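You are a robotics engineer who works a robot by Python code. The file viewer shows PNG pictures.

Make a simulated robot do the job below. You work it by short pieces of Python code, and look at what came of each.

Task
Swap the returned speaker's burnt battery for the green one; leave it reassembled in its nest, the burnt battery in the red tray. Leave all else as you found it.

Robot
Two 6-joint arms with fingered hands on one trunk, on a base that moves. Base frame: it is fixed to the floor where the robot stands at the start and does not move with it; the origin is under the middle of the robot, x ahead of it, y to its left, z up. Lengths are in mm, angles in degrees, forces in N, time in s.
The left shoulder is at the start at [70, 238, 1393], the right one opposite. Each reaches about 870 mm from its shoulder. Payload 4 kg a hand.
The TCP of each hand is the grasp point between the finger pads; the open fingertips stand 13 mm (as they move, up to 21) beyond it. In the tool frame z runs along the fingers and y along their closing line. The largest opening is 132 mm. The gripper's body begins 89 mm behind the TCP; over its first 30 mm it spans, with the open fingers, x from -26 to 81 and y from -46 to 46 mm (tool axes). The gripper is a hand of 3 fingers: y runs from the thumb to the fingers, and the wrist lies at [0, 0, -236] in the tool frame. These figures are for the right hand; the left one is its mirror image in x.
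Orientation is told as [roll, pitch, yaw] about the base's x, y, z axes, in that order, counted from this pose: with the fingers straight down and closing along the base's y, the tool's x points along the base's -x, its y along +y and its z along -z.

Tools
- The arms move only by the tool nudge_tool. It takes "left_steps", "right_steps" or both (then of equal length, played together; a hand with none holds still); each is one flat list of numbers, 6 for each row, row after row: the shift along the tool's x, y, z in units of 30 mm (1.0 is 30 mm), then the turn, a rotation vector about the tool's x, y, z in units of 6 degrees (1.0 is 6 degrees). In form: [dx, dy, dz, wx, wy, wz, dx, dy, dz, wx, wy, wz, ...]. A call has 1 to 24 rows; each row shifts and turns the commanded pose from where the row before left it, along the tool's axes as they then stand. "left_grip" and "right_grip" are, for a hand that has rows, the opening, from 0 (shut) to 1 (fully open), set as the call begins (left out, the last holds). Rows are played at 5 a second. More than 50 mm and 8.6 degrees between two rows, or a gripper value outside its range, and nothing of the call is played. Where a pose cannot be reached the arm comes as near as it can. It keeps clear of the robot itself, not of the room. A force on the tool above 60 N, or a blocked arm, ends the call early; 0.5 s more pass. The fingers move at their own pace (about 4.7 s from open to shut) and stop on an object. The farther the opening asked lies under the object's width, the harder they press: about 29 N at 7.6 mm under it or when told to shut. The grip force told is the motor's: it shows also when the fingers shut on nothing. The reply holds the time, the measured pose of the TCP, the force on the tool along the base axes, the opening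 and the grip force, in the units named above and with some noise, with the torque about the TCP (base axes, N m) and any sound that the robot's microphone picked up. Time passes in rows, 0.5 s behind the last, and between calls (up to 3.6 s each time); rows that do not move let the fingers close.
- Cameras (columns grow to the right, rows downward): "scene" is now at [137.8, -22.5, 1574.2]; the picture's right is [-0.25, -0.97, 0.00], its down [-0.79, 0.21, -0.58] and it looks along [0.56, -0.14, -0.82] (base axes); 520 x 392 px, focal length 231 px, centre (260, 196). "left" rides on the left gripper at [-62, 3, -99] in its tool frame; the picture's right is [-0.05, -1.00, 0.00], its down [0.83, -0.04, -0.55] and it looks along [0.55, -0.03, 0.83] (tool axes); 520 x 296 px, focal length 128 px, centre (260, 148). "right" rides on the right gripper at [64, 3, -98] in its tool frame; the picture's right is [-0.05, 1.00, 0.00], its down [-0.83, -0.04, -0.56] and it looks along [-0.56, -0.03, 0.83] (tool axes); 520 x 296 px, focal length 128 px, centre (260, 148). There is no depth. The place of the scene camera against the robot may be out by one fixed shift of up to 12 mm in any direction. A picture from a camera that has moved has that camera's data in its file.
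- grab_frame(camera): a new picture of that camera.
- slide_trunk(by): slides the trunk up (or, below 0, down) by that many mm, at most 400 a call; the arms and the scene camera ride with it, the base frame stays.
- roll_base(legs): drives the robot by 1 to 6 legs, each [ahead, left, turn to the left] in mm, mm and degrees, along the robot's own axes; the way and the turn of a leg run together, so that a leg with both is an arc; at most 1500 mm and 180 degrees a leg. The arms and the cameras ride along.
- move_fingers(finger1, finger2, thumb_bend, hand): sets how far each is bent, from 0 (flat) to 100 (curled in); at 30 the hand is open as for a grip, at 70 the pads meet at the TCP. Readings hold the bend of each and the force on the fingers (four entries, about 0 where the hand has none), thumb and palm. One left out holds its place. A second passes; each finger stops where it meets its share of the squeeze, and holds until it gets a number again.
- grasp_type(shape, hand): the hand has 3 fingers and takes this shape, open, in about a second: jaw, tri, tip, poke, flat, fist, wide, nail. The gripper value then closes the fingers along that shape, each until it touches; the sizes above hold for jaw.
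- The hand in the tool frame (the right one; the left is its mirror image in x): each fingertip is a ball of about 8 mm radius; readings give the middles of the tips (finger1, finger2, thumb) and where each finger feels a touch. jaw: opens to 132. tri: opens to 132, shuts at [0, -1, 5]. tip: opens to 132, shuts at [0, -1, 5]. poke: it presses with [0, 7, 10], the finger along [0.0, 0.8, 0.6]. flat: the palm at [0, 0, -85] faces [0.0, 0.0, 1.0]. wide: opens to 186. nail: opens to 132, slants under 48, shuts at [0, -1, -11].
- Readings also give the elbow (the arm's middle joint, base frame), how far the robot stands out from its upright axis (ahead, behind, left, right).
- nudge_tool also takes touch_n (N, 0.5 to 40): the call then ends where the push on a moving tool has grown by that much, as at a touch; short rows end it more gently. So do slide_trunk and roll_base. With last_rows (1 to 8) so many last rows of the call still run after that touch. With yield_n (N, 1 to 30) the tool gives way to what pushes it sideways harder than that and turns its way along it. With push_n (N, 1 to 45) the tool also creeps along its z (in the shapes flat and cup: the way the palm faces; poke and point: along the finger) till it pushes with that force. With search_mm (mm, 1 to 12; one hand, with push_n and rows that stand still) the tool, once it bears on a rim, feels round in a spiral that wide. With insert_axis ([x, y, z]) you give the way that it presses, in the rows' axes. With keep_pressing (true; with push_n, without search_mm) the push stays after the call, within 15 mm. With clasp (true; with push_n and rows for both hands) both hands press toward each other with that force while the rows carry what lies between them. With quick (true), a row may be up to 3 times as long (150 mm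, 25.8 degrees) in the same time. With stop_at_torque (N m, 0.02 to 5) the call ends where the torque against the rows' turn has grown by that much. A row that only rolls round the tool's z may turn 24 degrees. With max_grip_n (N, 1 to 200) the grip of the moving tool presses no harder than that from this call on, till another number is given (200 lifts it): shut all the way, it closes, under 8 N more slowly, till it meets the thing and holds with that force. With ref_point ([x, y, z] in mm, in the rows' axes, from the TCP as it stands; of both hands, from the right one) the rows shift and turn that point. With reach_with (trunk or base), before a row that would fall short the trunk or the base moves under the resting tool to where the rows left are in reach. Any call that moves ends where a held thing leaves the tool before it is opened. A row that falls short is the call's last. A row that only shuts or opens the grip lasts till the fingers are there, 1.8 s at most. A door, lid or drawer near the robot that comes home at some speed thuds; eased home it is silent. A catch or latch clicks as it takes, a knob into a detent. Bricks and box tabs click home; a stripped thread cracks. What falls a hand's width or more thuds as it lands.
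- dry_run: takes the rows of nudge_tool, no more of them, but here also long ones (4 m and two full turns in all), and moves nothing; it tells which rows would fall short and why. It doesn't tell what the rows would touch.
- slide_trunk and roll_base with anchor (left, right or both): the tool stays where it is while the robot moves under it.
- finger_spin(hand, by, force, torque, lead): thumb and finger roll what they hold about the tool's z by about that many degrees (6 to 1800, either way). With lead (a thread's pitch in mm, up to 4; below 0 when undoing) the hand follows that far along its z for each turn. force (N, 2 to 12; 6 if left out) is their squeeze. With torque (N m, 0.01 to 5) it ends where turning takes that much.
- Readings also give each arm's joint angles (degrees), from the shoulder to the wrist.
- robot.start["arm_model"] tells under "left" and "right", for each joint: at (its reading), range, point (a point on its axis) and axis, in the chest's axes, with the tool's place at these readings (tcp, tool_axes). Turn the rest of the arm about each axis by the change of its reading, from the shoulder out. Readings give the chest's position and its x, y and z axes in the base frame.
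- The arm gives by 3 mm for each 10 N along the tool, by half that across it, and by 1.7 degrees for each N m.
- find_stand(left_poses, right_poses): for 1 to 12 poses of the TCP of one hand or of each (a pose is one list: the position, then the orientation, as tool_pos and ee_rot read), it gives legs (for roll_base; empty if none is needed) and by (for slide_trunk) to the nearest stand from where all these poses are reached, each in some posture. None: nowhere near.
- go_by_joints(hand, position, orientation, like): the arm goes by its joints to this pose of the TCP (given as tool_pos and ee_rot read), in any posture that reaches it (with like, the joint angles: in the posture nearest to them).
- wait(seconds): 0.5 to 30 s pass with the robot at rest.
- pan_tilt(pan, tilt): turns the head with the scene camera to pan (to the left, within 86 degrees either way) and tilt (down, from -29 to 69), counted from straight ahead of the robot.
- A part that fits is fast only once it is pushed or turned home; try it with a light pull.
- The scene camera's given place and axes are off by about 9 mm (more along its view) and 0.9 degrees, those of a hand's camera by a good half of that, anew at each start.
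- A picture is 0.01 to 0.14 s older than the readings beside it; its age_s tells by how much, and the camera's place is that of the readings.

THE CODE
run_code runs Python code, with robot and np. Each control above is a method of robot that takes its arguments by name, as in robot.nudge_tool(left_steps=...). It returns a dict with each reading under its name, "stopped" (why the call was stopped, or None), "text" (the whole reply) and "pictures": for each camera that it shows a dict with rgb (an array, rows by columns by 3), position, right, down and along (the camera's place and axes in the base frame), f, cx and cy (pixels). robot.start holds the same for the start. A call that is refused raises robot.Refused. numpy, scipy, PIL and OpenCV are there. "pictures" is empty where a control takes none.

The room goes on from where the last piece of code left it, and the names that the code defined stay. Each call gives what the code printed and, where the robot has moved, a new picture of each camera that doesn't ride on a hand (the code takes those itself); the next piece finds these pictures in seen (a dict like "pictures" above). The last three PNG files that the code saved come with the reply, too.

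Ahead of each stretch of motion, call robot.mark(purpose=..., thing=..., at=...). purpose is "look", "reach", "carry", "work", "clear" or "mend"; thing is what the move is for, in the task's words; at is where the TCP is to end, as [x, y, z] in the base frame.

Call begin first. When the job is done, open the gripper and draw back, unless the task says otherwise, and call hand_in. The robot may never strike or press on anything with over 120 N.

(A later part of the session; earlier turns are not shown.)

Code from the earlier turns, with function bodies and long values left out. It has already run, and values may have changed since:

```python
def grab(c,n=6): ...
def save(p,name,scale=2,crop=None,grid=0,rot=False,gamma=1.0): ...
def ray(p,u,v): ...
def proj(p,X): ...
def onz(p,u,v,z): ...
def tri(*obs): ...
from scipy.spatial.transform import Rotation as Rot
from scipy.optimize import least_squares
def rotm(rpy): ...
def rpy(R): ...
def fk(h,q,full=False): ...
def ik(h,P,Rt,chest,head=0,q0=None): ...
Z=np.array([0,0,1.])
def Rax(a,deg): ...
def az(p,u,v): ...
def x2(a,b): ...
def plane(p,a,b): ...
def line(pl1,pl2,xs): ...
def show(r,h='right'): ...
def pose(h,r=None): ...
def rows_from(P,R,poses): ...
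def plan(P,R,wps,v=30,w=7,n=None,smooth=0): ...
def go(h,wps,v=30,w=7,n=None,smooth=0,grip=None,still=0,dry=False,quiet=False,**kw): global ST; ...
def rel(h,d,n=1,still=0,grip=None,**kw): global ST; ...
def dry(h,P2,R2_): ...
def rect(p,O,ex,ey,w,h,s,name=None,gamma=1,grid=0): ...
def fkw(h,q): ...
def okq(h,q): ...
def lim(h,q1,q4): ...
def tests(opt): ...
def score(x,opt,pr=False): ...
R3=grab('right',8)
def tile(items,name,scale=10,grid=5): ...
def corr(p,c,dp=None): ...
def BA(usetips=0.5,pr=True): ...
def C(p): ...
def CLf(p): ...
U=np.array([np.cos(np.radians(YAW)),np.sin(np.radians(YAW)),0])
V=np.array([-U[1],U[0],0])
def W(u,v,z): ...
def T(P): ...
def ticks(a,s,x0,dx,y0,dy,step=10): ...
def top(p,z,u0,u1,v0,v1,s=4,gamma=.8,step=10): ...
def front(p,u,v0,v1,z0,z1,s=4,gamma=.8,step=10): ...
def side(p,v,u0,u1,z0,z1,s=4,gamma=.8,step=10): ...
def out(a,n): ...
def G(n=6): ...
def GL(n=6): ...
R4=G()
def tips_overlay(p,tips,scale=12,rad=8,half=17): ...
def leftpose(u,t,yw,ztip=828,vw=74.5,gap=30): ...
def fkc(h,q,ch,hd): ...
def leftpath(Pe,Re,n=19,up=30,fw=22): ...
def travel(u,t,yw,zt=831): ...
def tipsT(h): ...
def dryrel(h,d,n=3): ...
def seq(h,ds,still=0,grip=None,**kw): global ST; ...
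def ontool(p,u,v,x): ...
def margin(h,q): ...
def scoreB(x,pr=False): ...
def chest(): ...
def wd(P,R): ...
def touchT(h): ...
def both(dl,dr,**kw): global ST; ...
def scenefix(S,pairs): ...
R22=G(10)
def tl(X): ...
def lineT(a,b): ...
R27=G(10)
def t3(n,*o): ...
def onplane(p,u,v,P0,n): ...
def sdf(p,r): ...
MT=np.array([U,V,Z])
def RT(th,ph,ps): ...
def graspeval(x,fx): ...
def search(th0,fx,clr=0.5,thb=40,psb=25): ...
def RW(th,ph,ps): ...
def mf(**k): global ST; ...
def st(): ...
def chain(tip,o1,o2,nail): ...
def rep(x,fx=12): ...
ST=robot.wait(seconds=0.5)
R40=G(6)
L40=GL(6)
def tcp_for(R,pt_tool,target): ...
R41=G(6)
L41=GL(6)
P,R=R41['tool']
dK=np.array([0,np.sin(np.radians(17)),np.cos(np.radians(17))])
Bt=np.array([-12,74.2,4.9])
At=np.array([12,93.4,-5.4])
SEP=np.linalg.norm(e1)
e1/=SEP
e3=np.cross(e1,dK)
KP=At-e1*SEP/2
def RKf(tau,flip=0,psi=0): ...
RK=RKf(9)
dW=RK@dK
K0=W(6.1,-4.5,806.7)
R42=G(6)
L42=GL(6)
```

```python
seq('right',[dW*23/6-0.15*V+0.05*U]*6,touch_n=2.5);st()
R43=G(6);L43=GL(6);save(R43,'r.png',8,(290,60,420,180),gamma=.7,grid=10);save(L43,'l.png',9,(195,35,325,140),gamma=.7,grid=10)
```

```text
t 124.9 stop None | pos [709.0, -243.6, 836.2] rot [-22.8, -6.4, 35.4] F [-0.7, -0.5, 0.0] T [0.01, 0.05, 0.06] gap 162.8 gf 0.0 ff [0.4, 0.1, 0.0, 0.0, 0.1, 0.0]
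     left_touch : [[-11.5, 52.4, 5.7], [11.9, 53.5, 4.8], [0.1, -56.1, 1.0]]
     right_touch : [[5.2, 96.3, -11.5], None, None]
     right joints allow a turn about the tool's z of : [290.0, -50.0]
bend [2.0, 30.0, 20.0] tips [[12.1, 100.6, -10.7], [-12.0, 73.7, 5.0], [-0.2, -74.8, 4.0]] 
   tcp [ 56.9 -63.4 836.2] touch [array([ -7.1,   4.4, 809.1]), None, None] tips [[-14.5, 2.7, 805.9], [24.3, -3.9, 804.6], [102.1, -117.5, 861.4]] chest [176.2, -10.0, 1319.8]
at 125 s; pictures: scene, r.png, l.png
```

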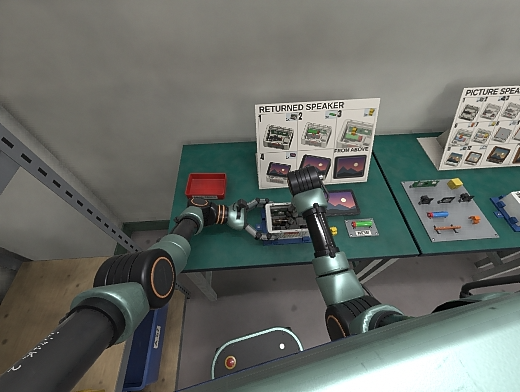

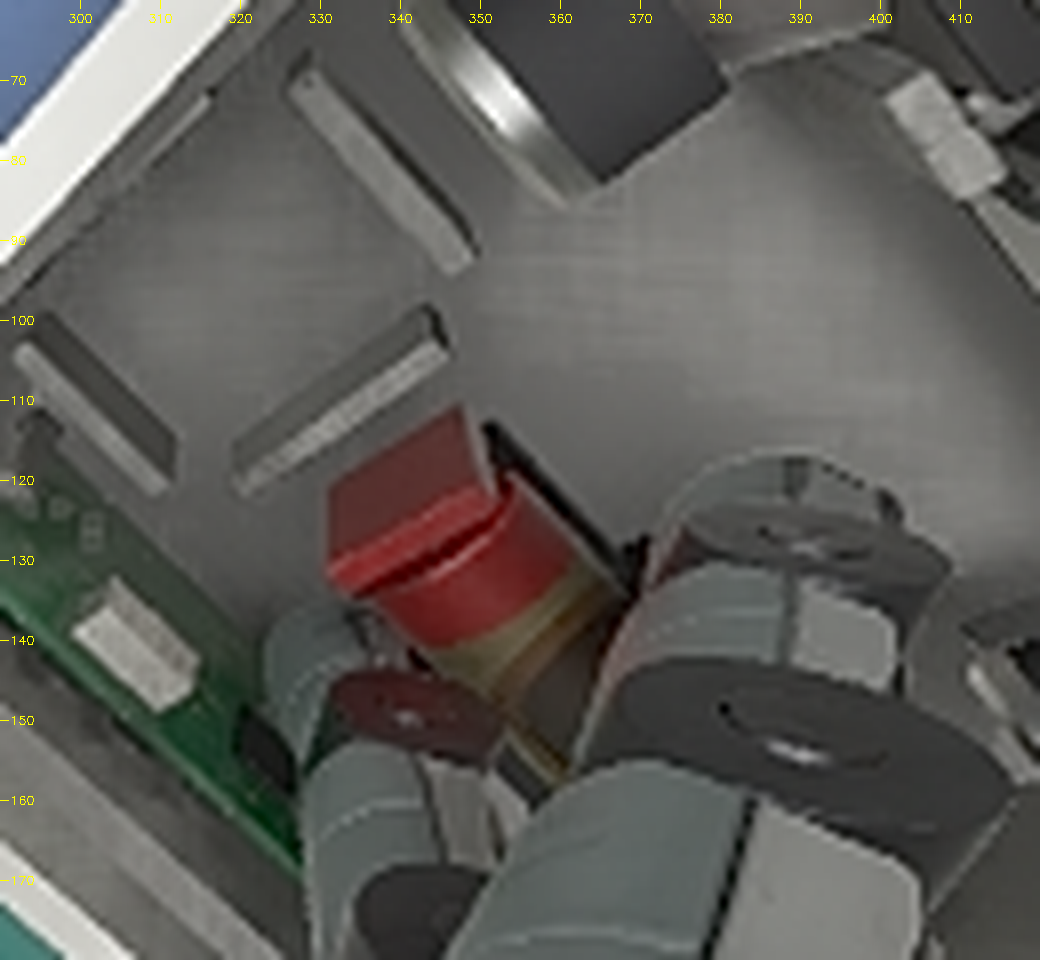

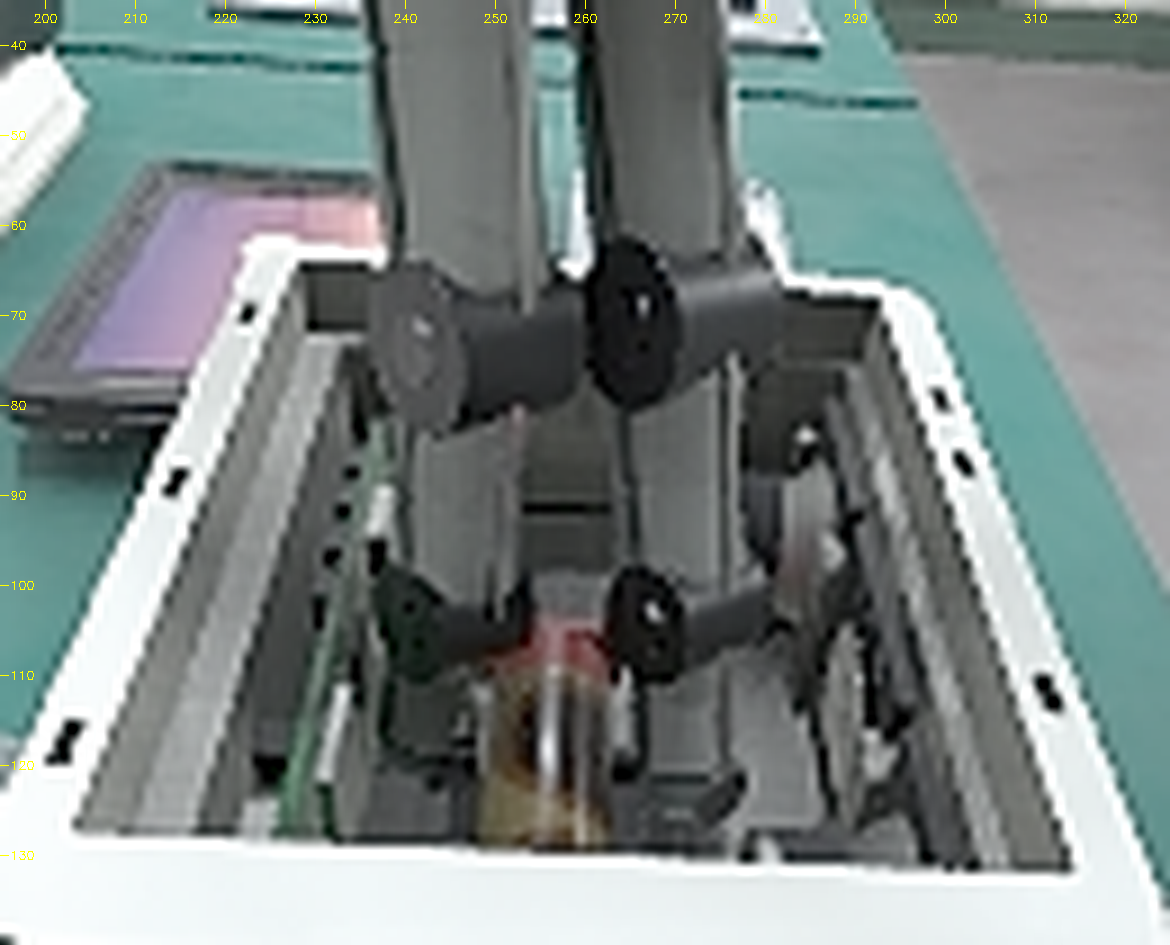

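```python
seq('right',[-2*U-0.8*V]);st()
mf(finger1=14)
R44=G(6);L44=GL(6);save(R44,'r.png',8,(290,60,420,180),gamma=.7,grid=10)
```

```text
t 125.6 stop None | pos [708.0, -245.2, 837.0] rot [-22.8, -6.7, 35.3] F [0.6, -0.3, -0.3] T [0.03, -0.05, -0.08] gap 162.8 gf 0.5 ff [0.0, 1.4, 0.0, 0.0, 0.0, 0.0]
     left_touch : [[-12.1, 52.8, 6.5], [12.7, 53.9, 5.1], [0.5, -56.2, -0.4]]
     right_touch : [None, [-5.6, 77.9, -0.7], None]
     right joints allow a turn about the tool's z of : [290.0, -50.0]
bend [2.0, 30.0, 19.0] tips [[11.9, 102.0, -10.6], [-11.7, 73.5, 5.7], [-0.2, -74.8, 4.0]] 
   tcp [ 56.1 -65.1 837. ] touch [None, array([ 14.6,  -5.4, 808.3]), None] tips [[-15.7, 2.4, 806.1], [23.9, -5.9, 804.9], [101.1, -119.4, 862.1]] chest [176.4, -9.9, 1319.8]
mf {'finger1': 14} None bend [13.0, 31.0, 23.0] tips [[12.2, 92.0, -3.8], [-12.0, 71.0, 7.5], [-0.2, -74.8, 4.0]] ff [3.0, 2.2, 0.0, 0.0, 0.1, 0.0] F [0.79, 1.4, 0.51] None
   tcp [ 53.3 -63.6 837.2] touch [array([ -3.3,  -5.4, 806.6]), array([ 14.1,  -5.7, 809.1]), None] tips [[-10.7, -4.9, 804.2], [23.2, -6.4, 804.6], [98.4, -117.9, 862.1]]
at 127 s; pictures: scene, r.png
```

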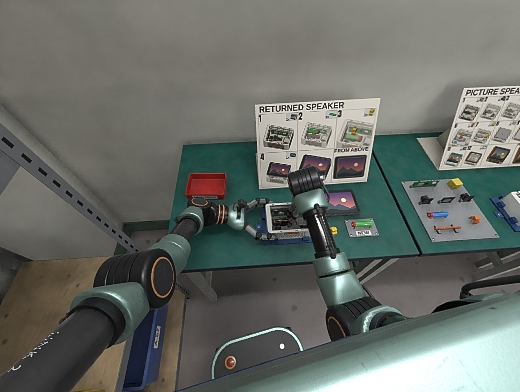

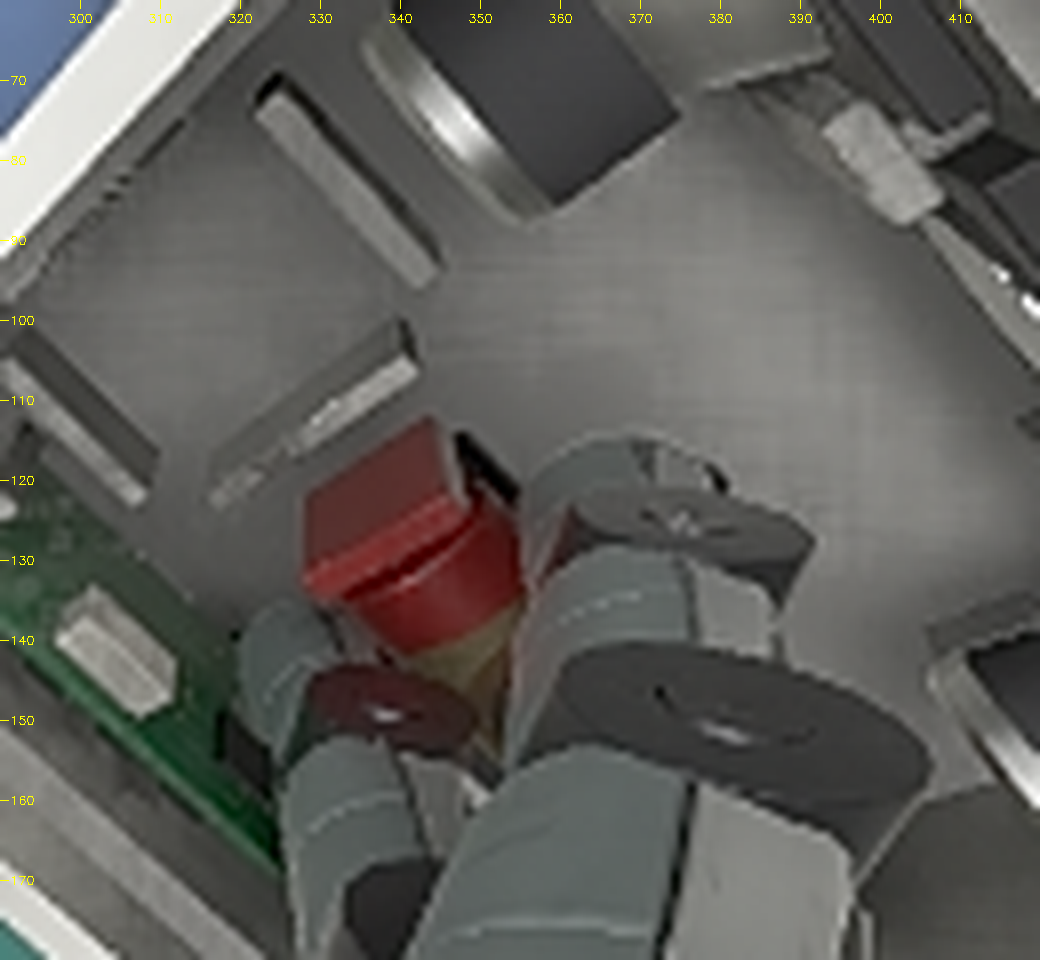

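```python
mf(finger1=17,finger2=27)
BAT_SEAT=pose('right');R45=G(6);L45=GL(6);BAT_TIPS=np.array(ST['right_fingertips']);BAT_TOUCH=ST['right_touch']
robot.mark(purpose='carry',thing='burnt battery',at=[860,20,825])
seq('right',[2*Z]*4,still=2);st()
R46=G(6);L46=GL(6);tile([(R45,(305,90,395,175),7),(R46,(305,90,395,175),7)],'r.png',grid=10);tile([(L45,(220,70,295,140),8),(L46,(220,70,295,140),8)],'l.png',grid=10)
```

```text
mf {'finger1': 17, 'finger2': 27} None bend [11.0, 30.0, 23.0] tips [[12.3, 92.9, -5.1], [-11.3, 73.0, 6.6], [-0.2, -74.8, 4.0]] ff [4.2, 4.4, 0.1, 0.0, 0.0, 0.0] F [-0.3, 1.77, -0.14] None
   tcp [ 55.3 -64.7 837.9] touch [array([ -3.2,  -4.5, 807.9]), array([ 14.8,  -5.4, 808.8]), None] tips [[-9.8, -5.4, 805.4], [23.2, -6.4, 805.0], [100.5, -118.9, 863.1]]
t 129.1 stop None | pos [708.7, -244.6, 842.4] rot [-23.2, -6.5, 35.3] F [0.0, 1.7, -4.6] T [-0.25, -0.13, -0.01] gap 153.5 gf 5.1 ff [5.3, 5.2, 0.0, 0.0, 0.0, 0.0]
     left_mean force : [-2.82, 1.22, 3.71]
     left_touch : [[-12.4, 51.2, 6.2], [12.0, 53.1, 4.7], [-0.2, -56.9, 0.9]]
     right_mean force : [-0.83, 0.84, -4.24]
     right_touch : [[7.1, 89.1, -4.0], [-6.0, 79.1, 1.9], None]
     right joints allow a turn about the tool's z of : [290.0, -50.0]
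bend [11.0, 30.0, 23.0] tips [[12.3, 92.9, -5.1], [-11.3, 73.0, 6.6], [-0.2, -74.8, 4.0]] 
   tcp [ 56.7 -64.4 842.4] touch [array([ -1.7,  -4.6, 810.4]), array([ 15.8,  -4.4, 810.4]), None] tips [[-8.1, -5.1, 809.3], [24.9, -6.3, 809.1], [101.6, -118.6, 868.0]] chest [176.4, -9.8, 1319.8]
at 129 s; pictures: scene, r.png, l.png
```

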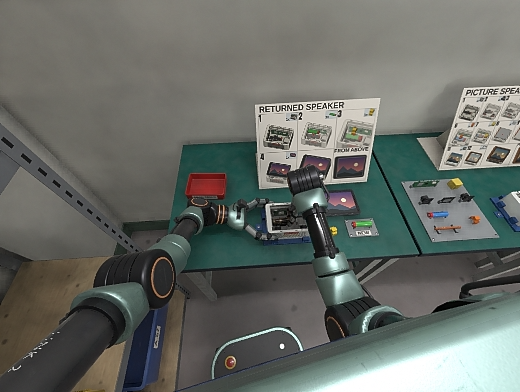

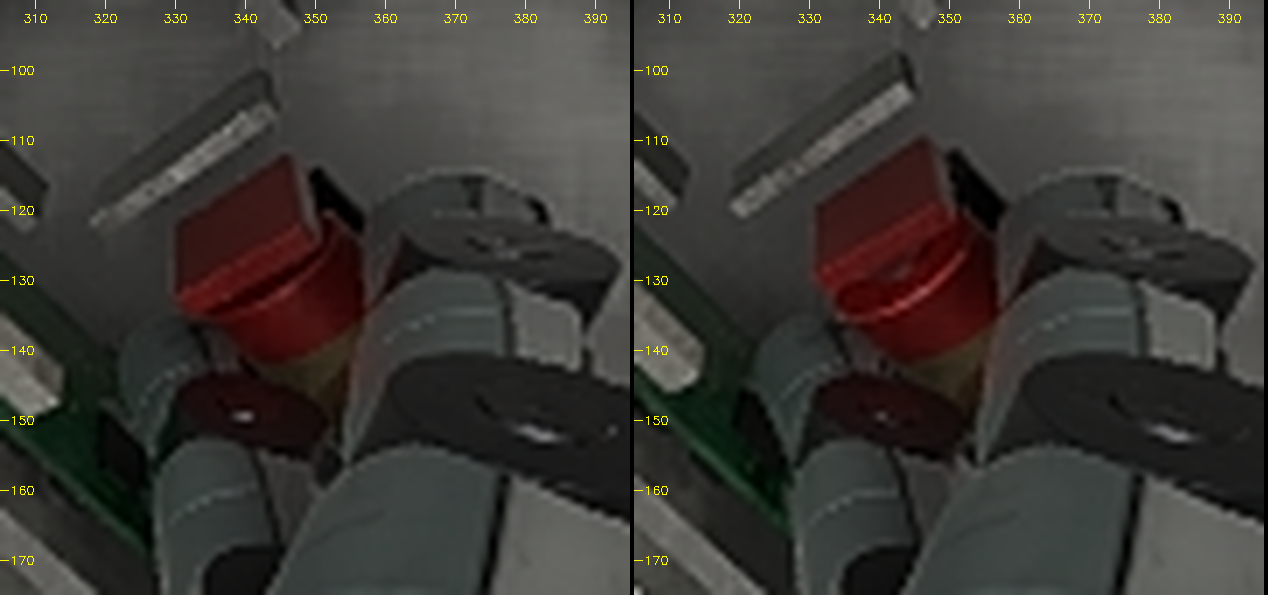

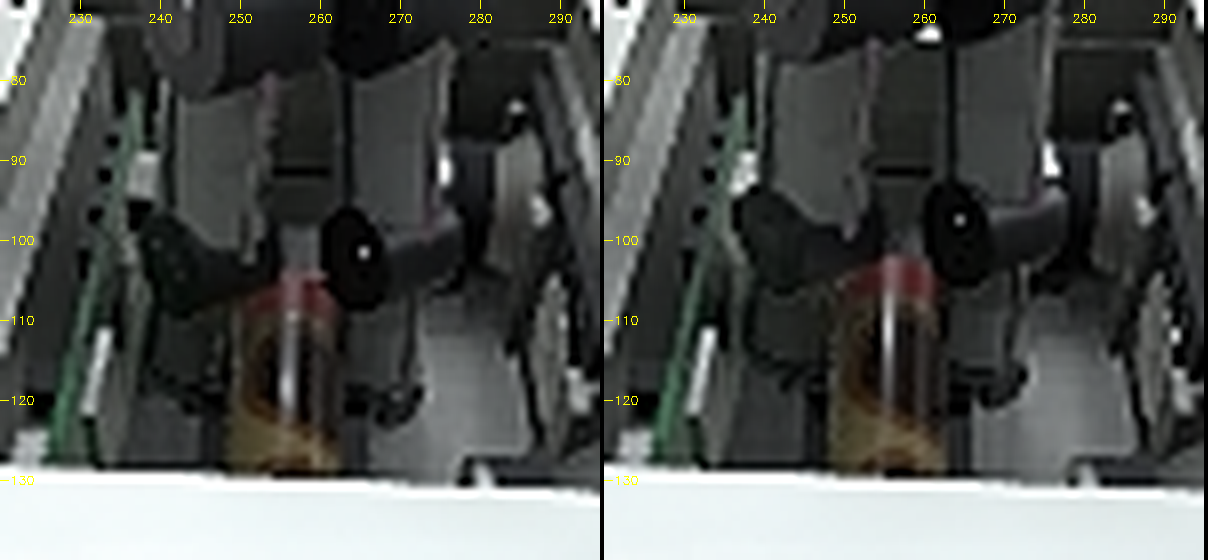

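```python
from scipy.ndimage import shift as ndshift
def reg(A,B,box):
    a=A['rgb'];b=B['rgb'];x0,y0,x1,y1=box
    pa=a[y0:y1,x0:x1];bb=b[y0-6:y1+6,x0-6:x1+6]
    def f(d):
        pb=ndshift(bb,(-d[1],-d[0],0),order=3,mode='nearest')[6:-6,6:-6];return (pa/pa.mean()-pb/pb.mean()).ravel()
    best=min([least_squares(f,[0.01,y],diff_step=None,x_scale=1) for y in (-3,-1.5,0.01)],key=lambda s:s.cost);return best.x.round(2).tolist()
print('wall',reg(L45,L46,(278,100,298,128)),'red edge',reg(L45,L46,(252,106,260,112)),'burn edge',reg(L45,L46,(250,118,262,126)))
q=CLf(L45)
for v in (-5,25): print(v,proj(q,W(5,v,815.7)),proj(q,W(5,v,816.7))-proj(q,W(5,v,815.7)),proj(q,W(5,v-1,815.7))-proj(q,W(5,v,815.7)))
for L in (L45,L46): print((L['rgb'][100:131,258:261,1].mean(1)).round())
A=dict(L45);A['rgb']=(L45['rgb']*2).clip(0,255);B=dict(L46);B['rgb']=(L46['rgb']*2).clip(0,255)
tile([(A,(238,95,275,135),17),(B,(238,95,275,135),17)],'l.png',grid=5)
out(np.vstack([top(C(R27),813.5,-12,22,-30,60,12,step=5),top(C(R22),813.5,-12,22,-30,60,12,step=5),top(C(R41),813.5,-12,22,-30,60,12,step=5)]),'a.png')
```

```text
wall [0.12, -0.0] red edge [-0.54, -2.6] burn edge [-0.35, -1.54]
-5 [254.9 110.2] [ 0.  -0.6] [ 0.  -0.5]
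25 [254.  126.2] [ 0.  -0.6] [ 0.  -0.6]
[ 50.  51.  50.  50.  82.  23.  43.  43.  43.  51.  60.  50.  39.  29.
  26.  34.  29.  32.  29.  32.  34.  33.  32.  40.  51.  76.  90.  81.
  65.  31. 254.]
[ 46.  46.  54.  55.  47.  46.  48.  64.  66.  49.  39.  30.  32.  35.
  33.  33.  33.  33.  31.  32.  33.  33.  37.  52.  74.  88.  91.  71.
  57.  30. 255.]
at 129 s; pictures: l.png, a.png
```

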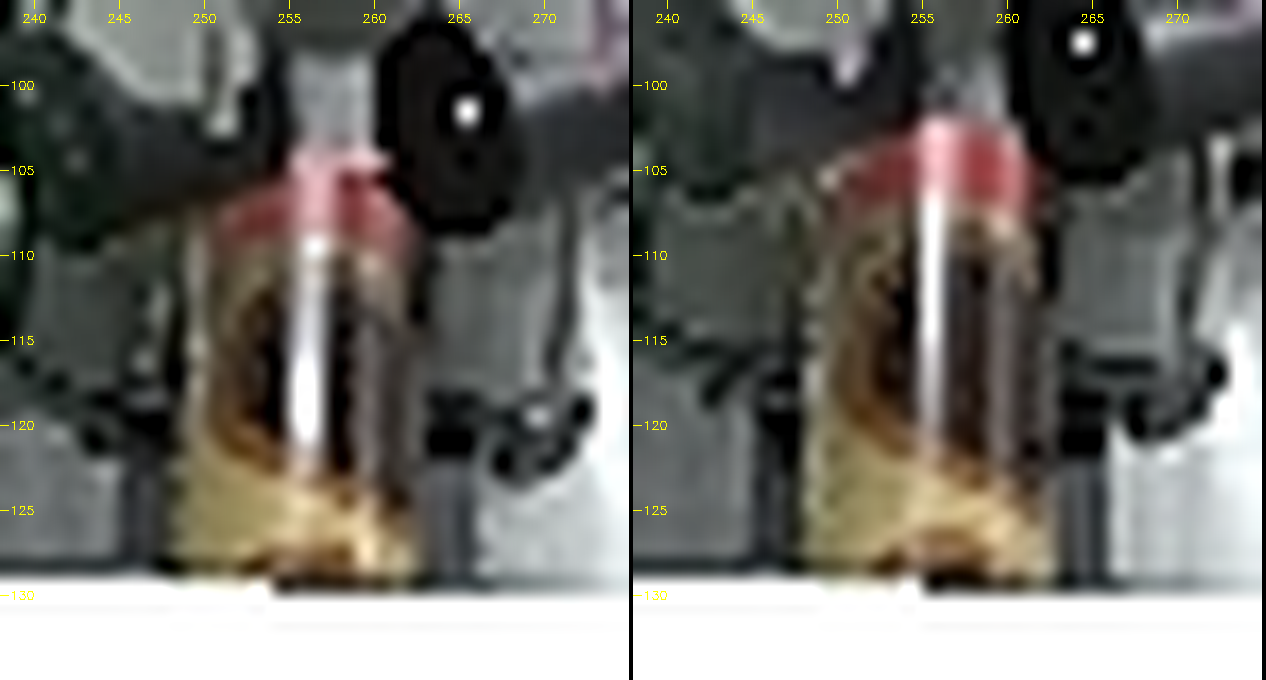

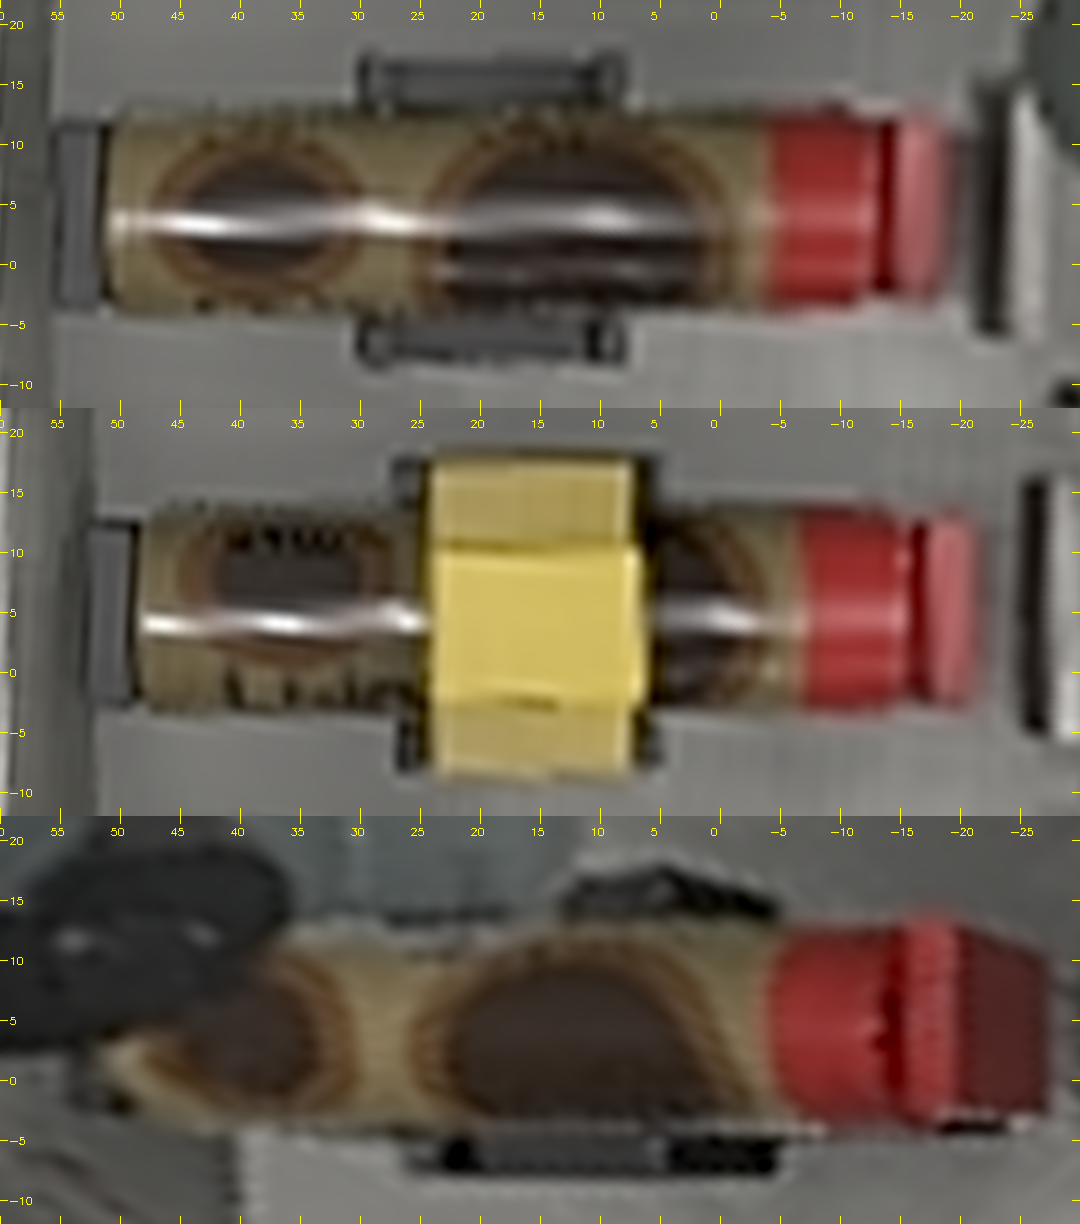

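```python
robot.mark(purpose='mend',thing='burnt battery',at=list(BAT_SEAT[0]))
seq('right',[-4*Z-0.5*U]*2,still=1,max_grip_n=26);st()
mf(finger1=24,finger2=20)
BAT_SEAT=pose('right');R45=G(6);L45=GL(6);BAT_TOUCH=ST['right_touch']
ax=[float(x) for x in pose('right')[1].T@(-V)]
robot.mark(purpose='carry',thing='burnt battery',at=[860,20,825])
try:
    seq('right',[0*Z]*3+[1.5*Z]*5,push_n=3,insert_axis=ax)
except robot.Refused as e: print('refused',e)
st()
R46=G(6);L46=GL(6)
def br(p,k=2): q=dict(p);q['rgb']=(255*(p['rgb']/255)**(1/k));return q
print('red edge',reg(L45,L46,(252,106,260,112)),'burn edge',reg(L45,L46,(250,118,262,126)))
tile([(br(R45,1.5),(305,90,395,175),7),(br(R46,1.5),(305,90,395,175),7)],'r.png',grid=10);tile([(br(L45,1.6),(230,80,285,135),11),(br(L46,1.6),(230,80,285,135),11)],'l.png',grid=5)
```

```text
t 130.1 stop None | pos [706.9, -245.3, 837.9] rot [-22.7, -6.7, 35.2] F [0.4, -0.9, 2.7] T [0.17, 0.09, -0.07] gap 153.7 gf 5.4 ff [5.0, 6.6, 0.1, 0.0, 0.0, 0.1]
     left_touch : [[-12.3, 52.0, 6.7], [12.0, 52.4, 5.2], [-0.4, -56.5, -0.4]]
     right_touch : [[7.0, 89.1, -4.1], [-5.6, 78.4, 0.1], None]
     right joints allow a turn about the tool's z of : [290.0, -50.0]
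bend [11.0, 29.0, 23.0] tips [[12.3, 92.9, -5.1], [-12.6, 73.8, 6.4], [-0.2, -74.8, 4.0]] 
   tcp [ 55.  -65.3 837.9] touch [array([ -3.4,  -5.1, 806.7]), array([ 13.6,  -5.4, 808.4]), None] tips [[-9.9, -5.7, 805.5], [23.6, -5.4, 805.2], [100.0, -119.7, 862.9]] chest [176.1, -10.0, 1319.9]
mf {'finger1': 24, 'finger2': 20} None bend [11.0, 28.0, 22.0] tips [[12.3, 92.9, -5.1], [-11.6, 74.5, 5.8], [-0.2, -74.8, 4.0]] ff [7.8, 10.2, 0.0, 0.0, 0.0, 0.0] F [2.0, -1.41, 2.66] None
   tcp [ 55.  -65.6 837.7] touch [array([ -4.1,  -5.1, 807.3]), array([ 14.2,  -4.9, 807.4]), None] tips [[-9.6, -5.8, 805.2], [22.5, -5.6, 805.1], [99.8, -120.1, 862.8]]
t 132.9 stop None | pos [706.2, -247.4, 841.5] rot [-23.4, -6.9, 34.7] F [3.3, 3.1, -5.0] T [-0.27, -0.34, -0.39] gap 155.1 gf 11.5 ff [8.8, 13.9, 0.1, 0.0, 0.0, 0.0]
     left_touch : [[-11.8, 51.2, 5.4], [12.3, 52.0, 4.7], [-0.1, -56.4, 0.0]]
     right_touch : [[7.1, 91.1, -5.9], [-5.9, 82.1, 0.7], None]
     right joints allow a turn about the tool's z of : [290.0, -50.0]
bend [10.0, 27.0, 21.0] tips [[11.5, 94.2, -5.5], [-11.8, 76.4, 6.0], [-0.2, -74.8, 4.0]] 
   tcp [ 54.5 -67.5 841.5] touch [array([ -4.7,  -5.1, 810.1]), array([ 12.4,  -4.6, 809.2]), None] tips [[-9.6, -5.9, 808.0], [21.8, -6.0, 807.3], [98.7, -122.2, 867.4]] chest [177.1, -9.8, 1319.9]
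red edge [0.5, -2.21] burn edge [0.47, -1.04]
at 133 s; pictures: scene, r.png, l.png
```

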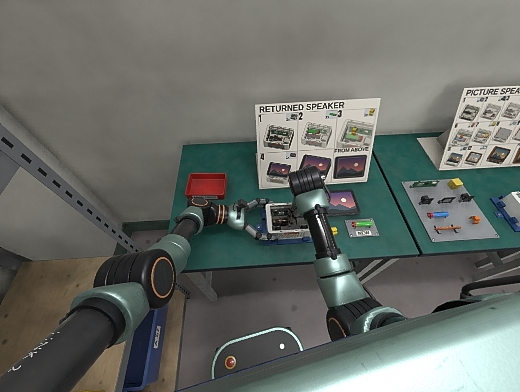

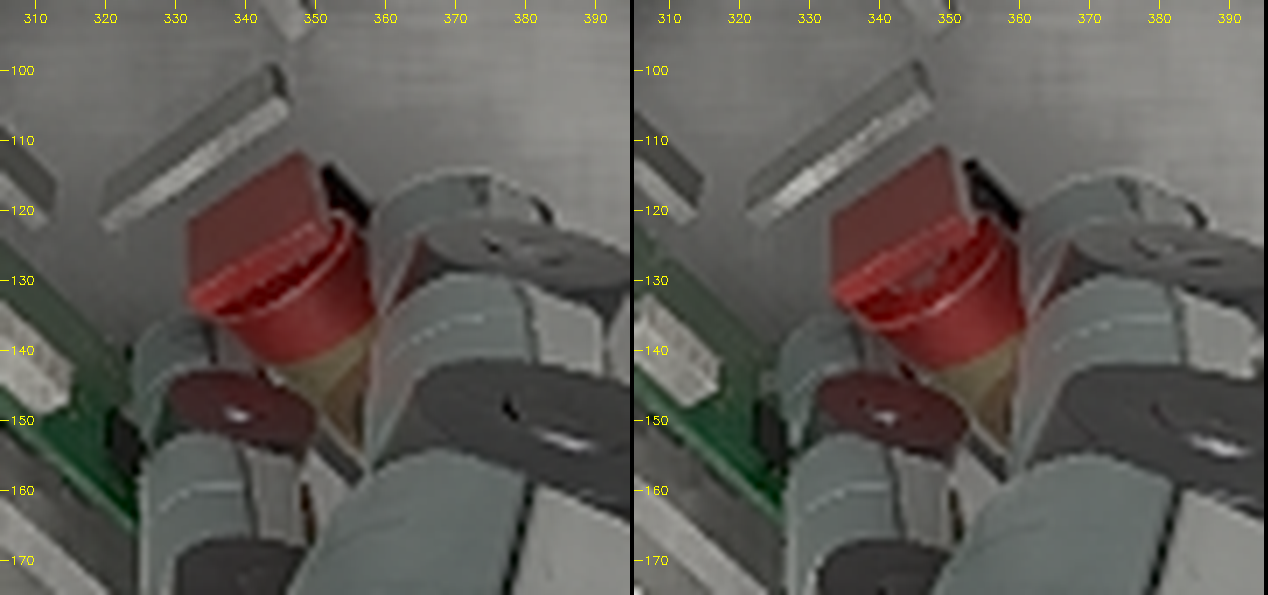

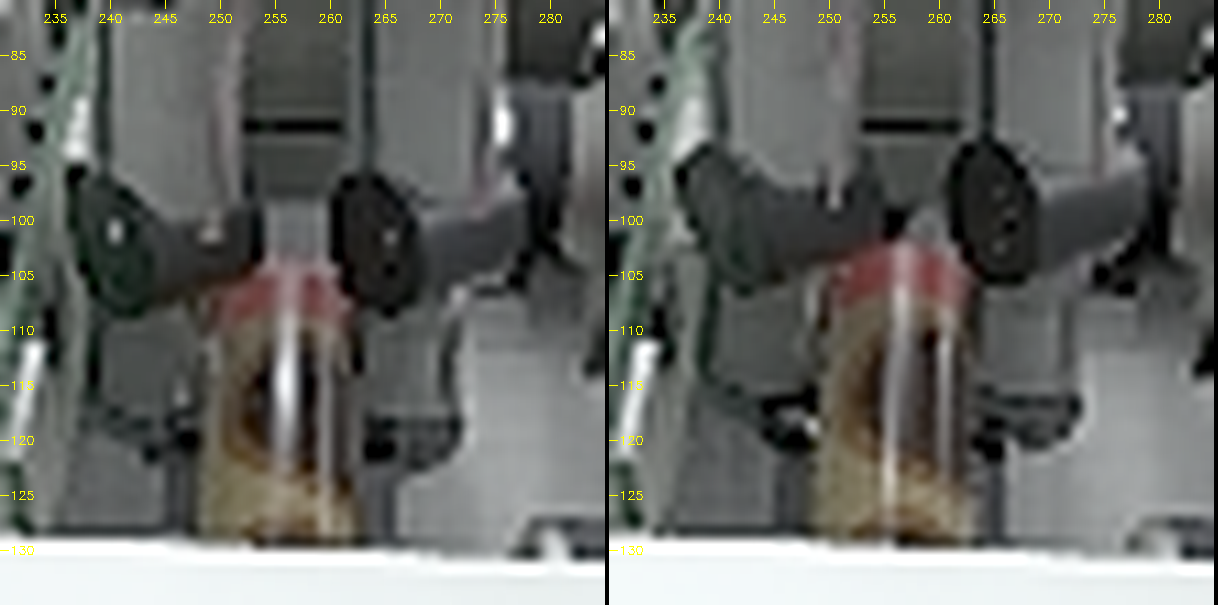

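```python
KC=np.array([0.6,85.,-2.4])
def kseq(steps,still=0,pivot=None,**kw):
    global ST
    pv=KC if pivot is None else np.array(pivot,float)
    P,R=pose('right');ps=[];p,r=P,R
    for d,w in steps:
        c=p+r@pv+np.array(d,float);r=Rot.from_rotvec(np.radians(np.array(w,float))).as_matrix()@r;p=c-r@pv;ps.append((p,r))
    ST=robot.nudge_tool(right_steps=rows_from(P,R,ps)+[0.]*6*still,**kw)
    F=np.array(ST.get('right_mean force',ST['right_contact_force']));P,R=pose('right')
    print('t',ST['time'],ST['stopped'],ST.get('heard'),'F(u,v,z)',MT@F,'K',T(P+R@pv),'rot',ST['right_ee_rot'],'ff',ST['right_finger forces'],'touch',touchT('right'))
kseq([(1.2*U-2.5*Z+0.3*V,0*U)]+[(0*Z,2*U)]*3,still=3)
R47=G(6);L47=GL(6)
print('red edge',reg(L45,L47,(252,106,260,112)),'burn edge',reg(L45,L47,(250,118,262,126)))
tile([(br(L46,1.6),(230,80,285,135),11),(br(L47,1.6),(230,80,285,135),11)],'l.png',grid=5)
```

```text
t 134.4 None None F(u,v,z) [ 3.5  1.3 -1.2] K [  5.   -6.3 811.6] rot [-18.5, -10.6, 34.1] ff [8.4, 13.6, 0.0, 0.0, 0.0, 0.0] touch [array([ -4.1,  -5.5, 811.5]), array([ 12. ,  -4.5, 812. ]), None]
red edge [0.45, -1.93] burn edge [0.4, -1.1]
at 134 s; pictures: scene, l.png
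```

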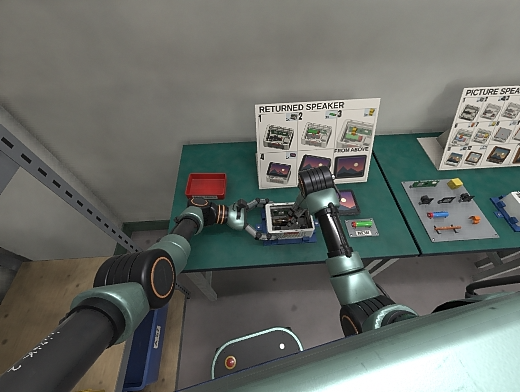

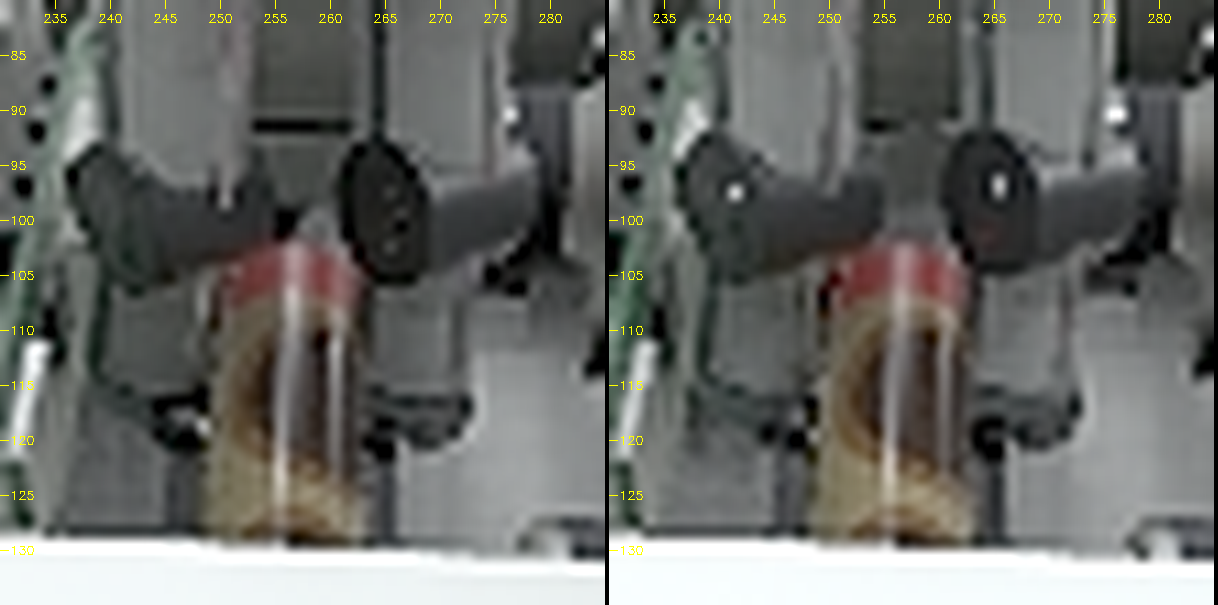

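```python
kseq([(1.3*U-2*Z,-2*U),(1.2*U-2*Z,-2*U)],still=4)
L48=GL(6);print('red edge',reg(L45,L48,(252,106,260,112)),'burn edge',reg(L45,L48,(250,118,262,126)),'vs rest',reg(L42,L48,(252,106,260,112)),reg(L42,L48,(250,118,262,126)))
```

```text
t 135.7 None None F(u,v,z) [-0.1  0.3  1.9] K [  5.5  -5.5 807.9] rot [-20.9, -8.2, 34.9] ff [10.3, 10.6, 0.1, 0.0, 0.0, 0.0] touch [array([ -5. ,  -5.3, 807.9]), array([ 14. ,  -4.8, 809.3]), None]
red edge [-0.25, -1.03] burn edge [-0.08, -0.48] vs rest [-0.38, -1.53] [-0.2, -2.5]
at 136 s; pictures: scene
```

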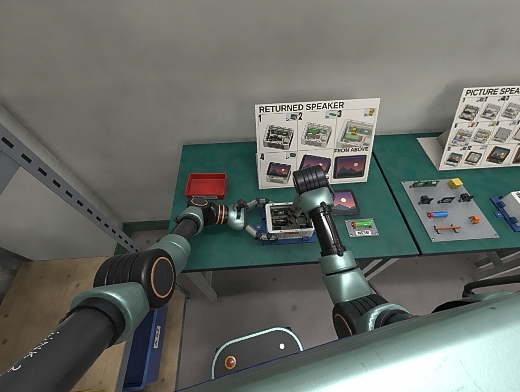

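```python
kseq([(0.7*Z,2*U),(0.7*Z,2*U),(1.2*Z,1.5*U),(1.5*Z,1.5*U)],still=3)
L49=GL(6);print('red edge',reg(L45,L49,(252,106,260,112)),'burn edge',reg(L45,L49,(250,118,262,126)))
R49=G(6)
tile([(br(L45,1.6),(230,80,285,135),11),(br(L49,1.6),(230,80,285,135),11)],'l.png',grid=5)
```

```text
t 137.2 None None F(u,v,z) [ 1.5  2.7 -4.2] K [  6.8  -6.4 807.7] rot [-16.6, -12.6, 34.0] ff [10.7, 13.6, 0.1, 0.1, 0.0, 0.0] touch [array([ -3.6,  -5.6, 808. ]), array([ 13.7,  -4.5, 807.2]), None]
red edge [-0.16, -0.85] burn edge [-0.25, -0.78]
at 137 s; pictures: scene, l.png
```

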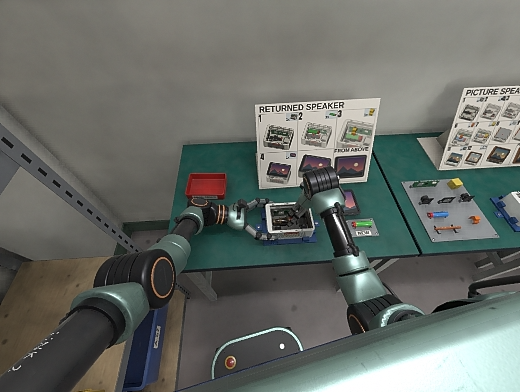

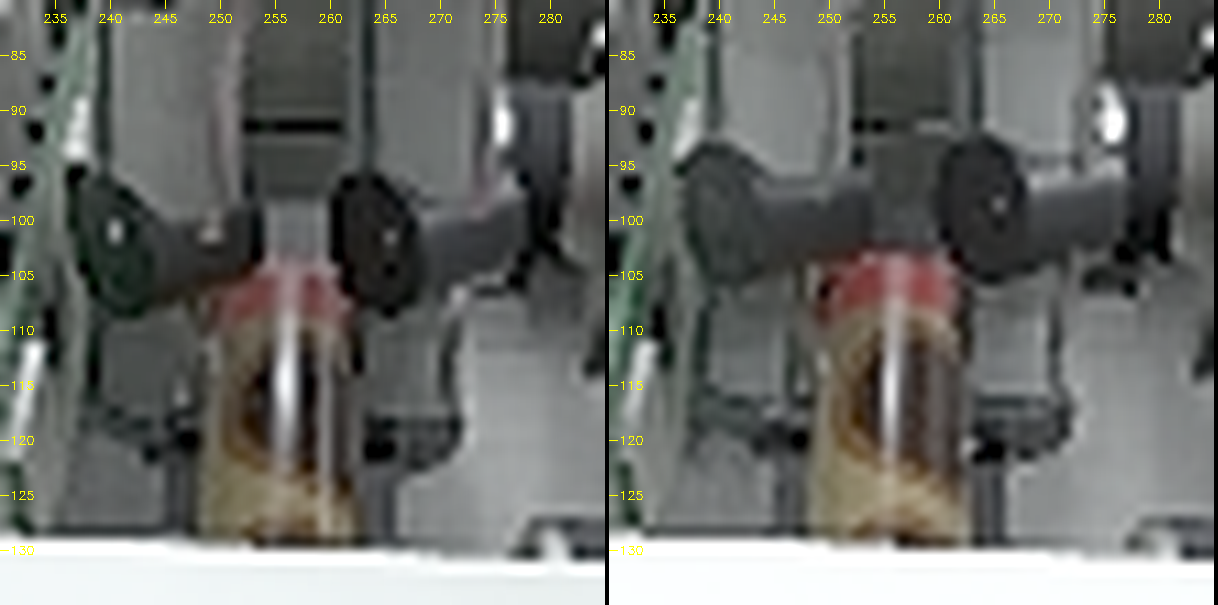

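```python
kseq([(1.5*Z+0.2*U+0.35*V,0.6*U)]*4,still=3)
L50=GL(6);R50=G(6)
tile([(br(L49,1.6),(230,80,285,135),11),(br(L50,1.6),(230,80,285,135),11)],'l.png',grid=5);tile([(br(R49,1.5),(305,90,395,175),7),(br(R50,1.5),(305,90,395,175),7)],'r.png',grid=10);print(ST['right_touch'],BAT_TOUCH)
```

```text
t 138.9 None None F(u,v,z) [-2.1  2.1 -6.4] K [  6.4  -5.2 813.6] rot [-14.7, -13.9, 33.9] ff [11.0, 8.3, 0.0, 0.0, 0.0, 0.0] touch [array([ -2.7,  -4.5, 814.4]), array([ 14.4,  -2.2, 812.9]), None]
[[6.7, 90.6, -6.3], [-7.0, 82.8, 0.8], None] [[7.5, 89.4, -5.3], [-6.2, 78.9, 0.8], None]
at 139 s; pictures: scene, l.png, r.png
```

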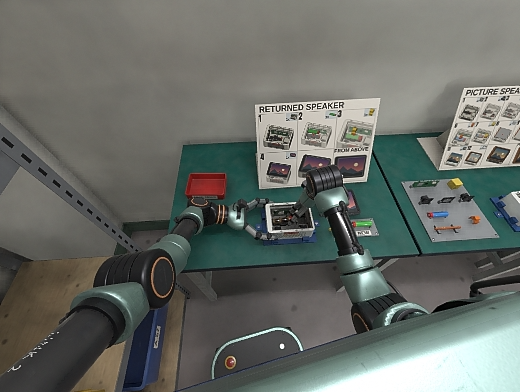

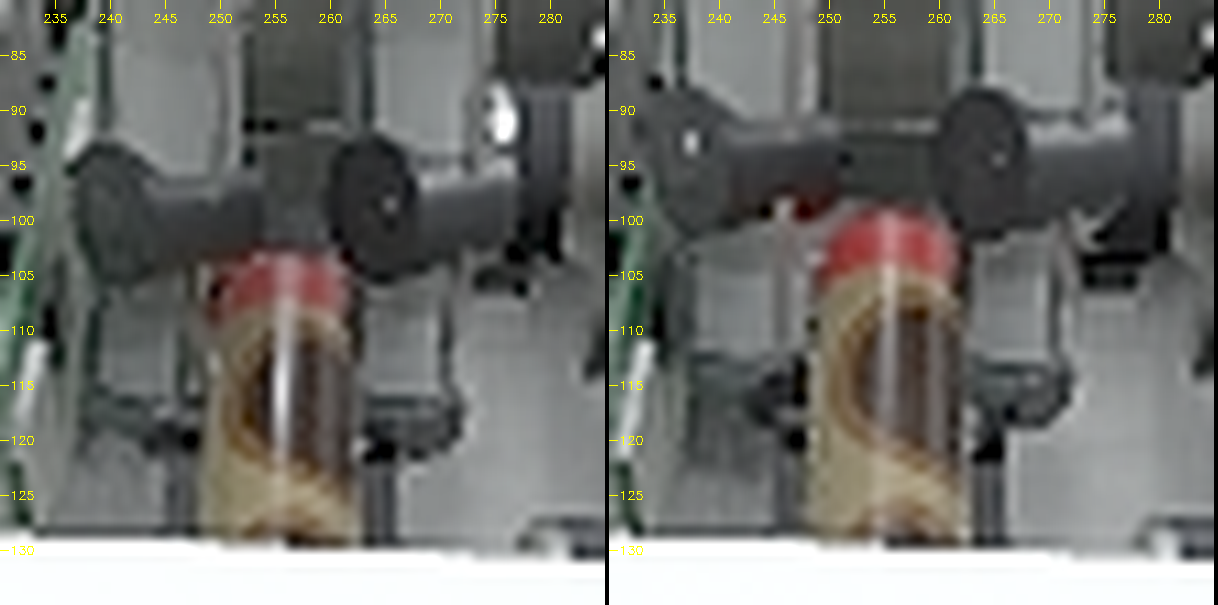

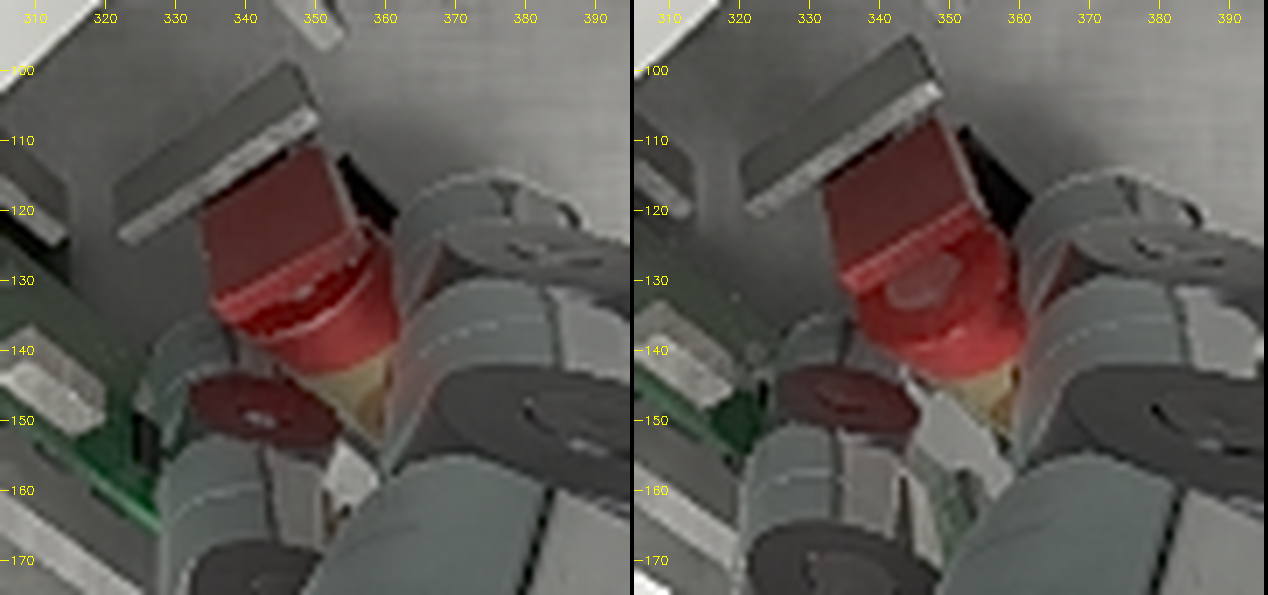

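```python
mf(finger1=28,finger2=16)
kseq([(1.7*Z-0.25*U+0.35*V,0.5*U)]*4,still=3)
L51=GL(6);R51=G(6)
tile([(br(L50,1.6),(230,75,285,135),11),(br(L51,1.6),(230,75,285,135),11)],'l.png',grid=5);tile([(br(R50,1.5),(305,90,395,175),7),(br(R51,1.5),(305,90,395,175),7)],'r.png',grid=10);print(ST['right_touch'],ST['right_fingertips']);show(ST,'left')
```

```text
mf {'finger1': 28, 'finger2': 16} None bend [9.0, 25.0, 21.0] tips [[11.3, 96.3, -6.5], [-12.4, 77.9, 4.5], [-0.2, -74.8, 4.0]] ff [12.0, 10.7, 0.0, 0.0, 0.0, 0.1] F [-2.55, 2.35, -5.83] None
   tcp [ 59.  -71.6 833.3] touch [array([ -2.7,  -4.9, 814.8]), array([ 15.2,  -2.2, 814.2]), None] tips [[-7.4, -3.7, 812.8], [24.6, -3.5, 812.7], [103.9, -129.7, 848.1]]
t 141.2 None pop F(u,v,z) [ 0.3 -0.6 -0.3] K [  7.2  -4.3 823.6] rot [-12.7, -15.3, 33.4] ff [12.4, 12.0, 0.0, 0.0, 0.0, 0.0] touch [array([ -3.4,  -2.1, 824.8]), array([ 14.5,   0.3, 822.5]), None]
[[6.8, 92.6, -7.2], [-7.3, 84.6, 1.1], None] [[11.9, 94.4, -7.7], [-12.4, 77.9, 4.5], [-0.2, -74.8, 4.0]]
t 141.2 stop None | pos [669.4, -118.9, 823.7] rot [-0.1, -70.7, -96.4] F [-1.0, 2.4, 3.7] T [0.02, -0.05, -0.05] gap 99.0 gf 27.6 ff [13.1, 13.4, 0.1, 0.1, 27.9, 0.1]
     left_mean force : [-1.51, 1.55, 3.88]
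     left_touch : [[-11.9, 52.3, 5.4], [12.4, 52.0, 5.0], [0.0, -56.4, -0.5]]
     right_mean force : [0.2, -0.63, -0.28]
     right_touch : [[6.8, 92.6, -7.2], [-7.3, 84.6, 1.1], None]
     right joints allow a turn about the tool's z of : [280.0, -50.0]
     heard : pop
at 141 s; pictures: scene, l.png, r.png
```

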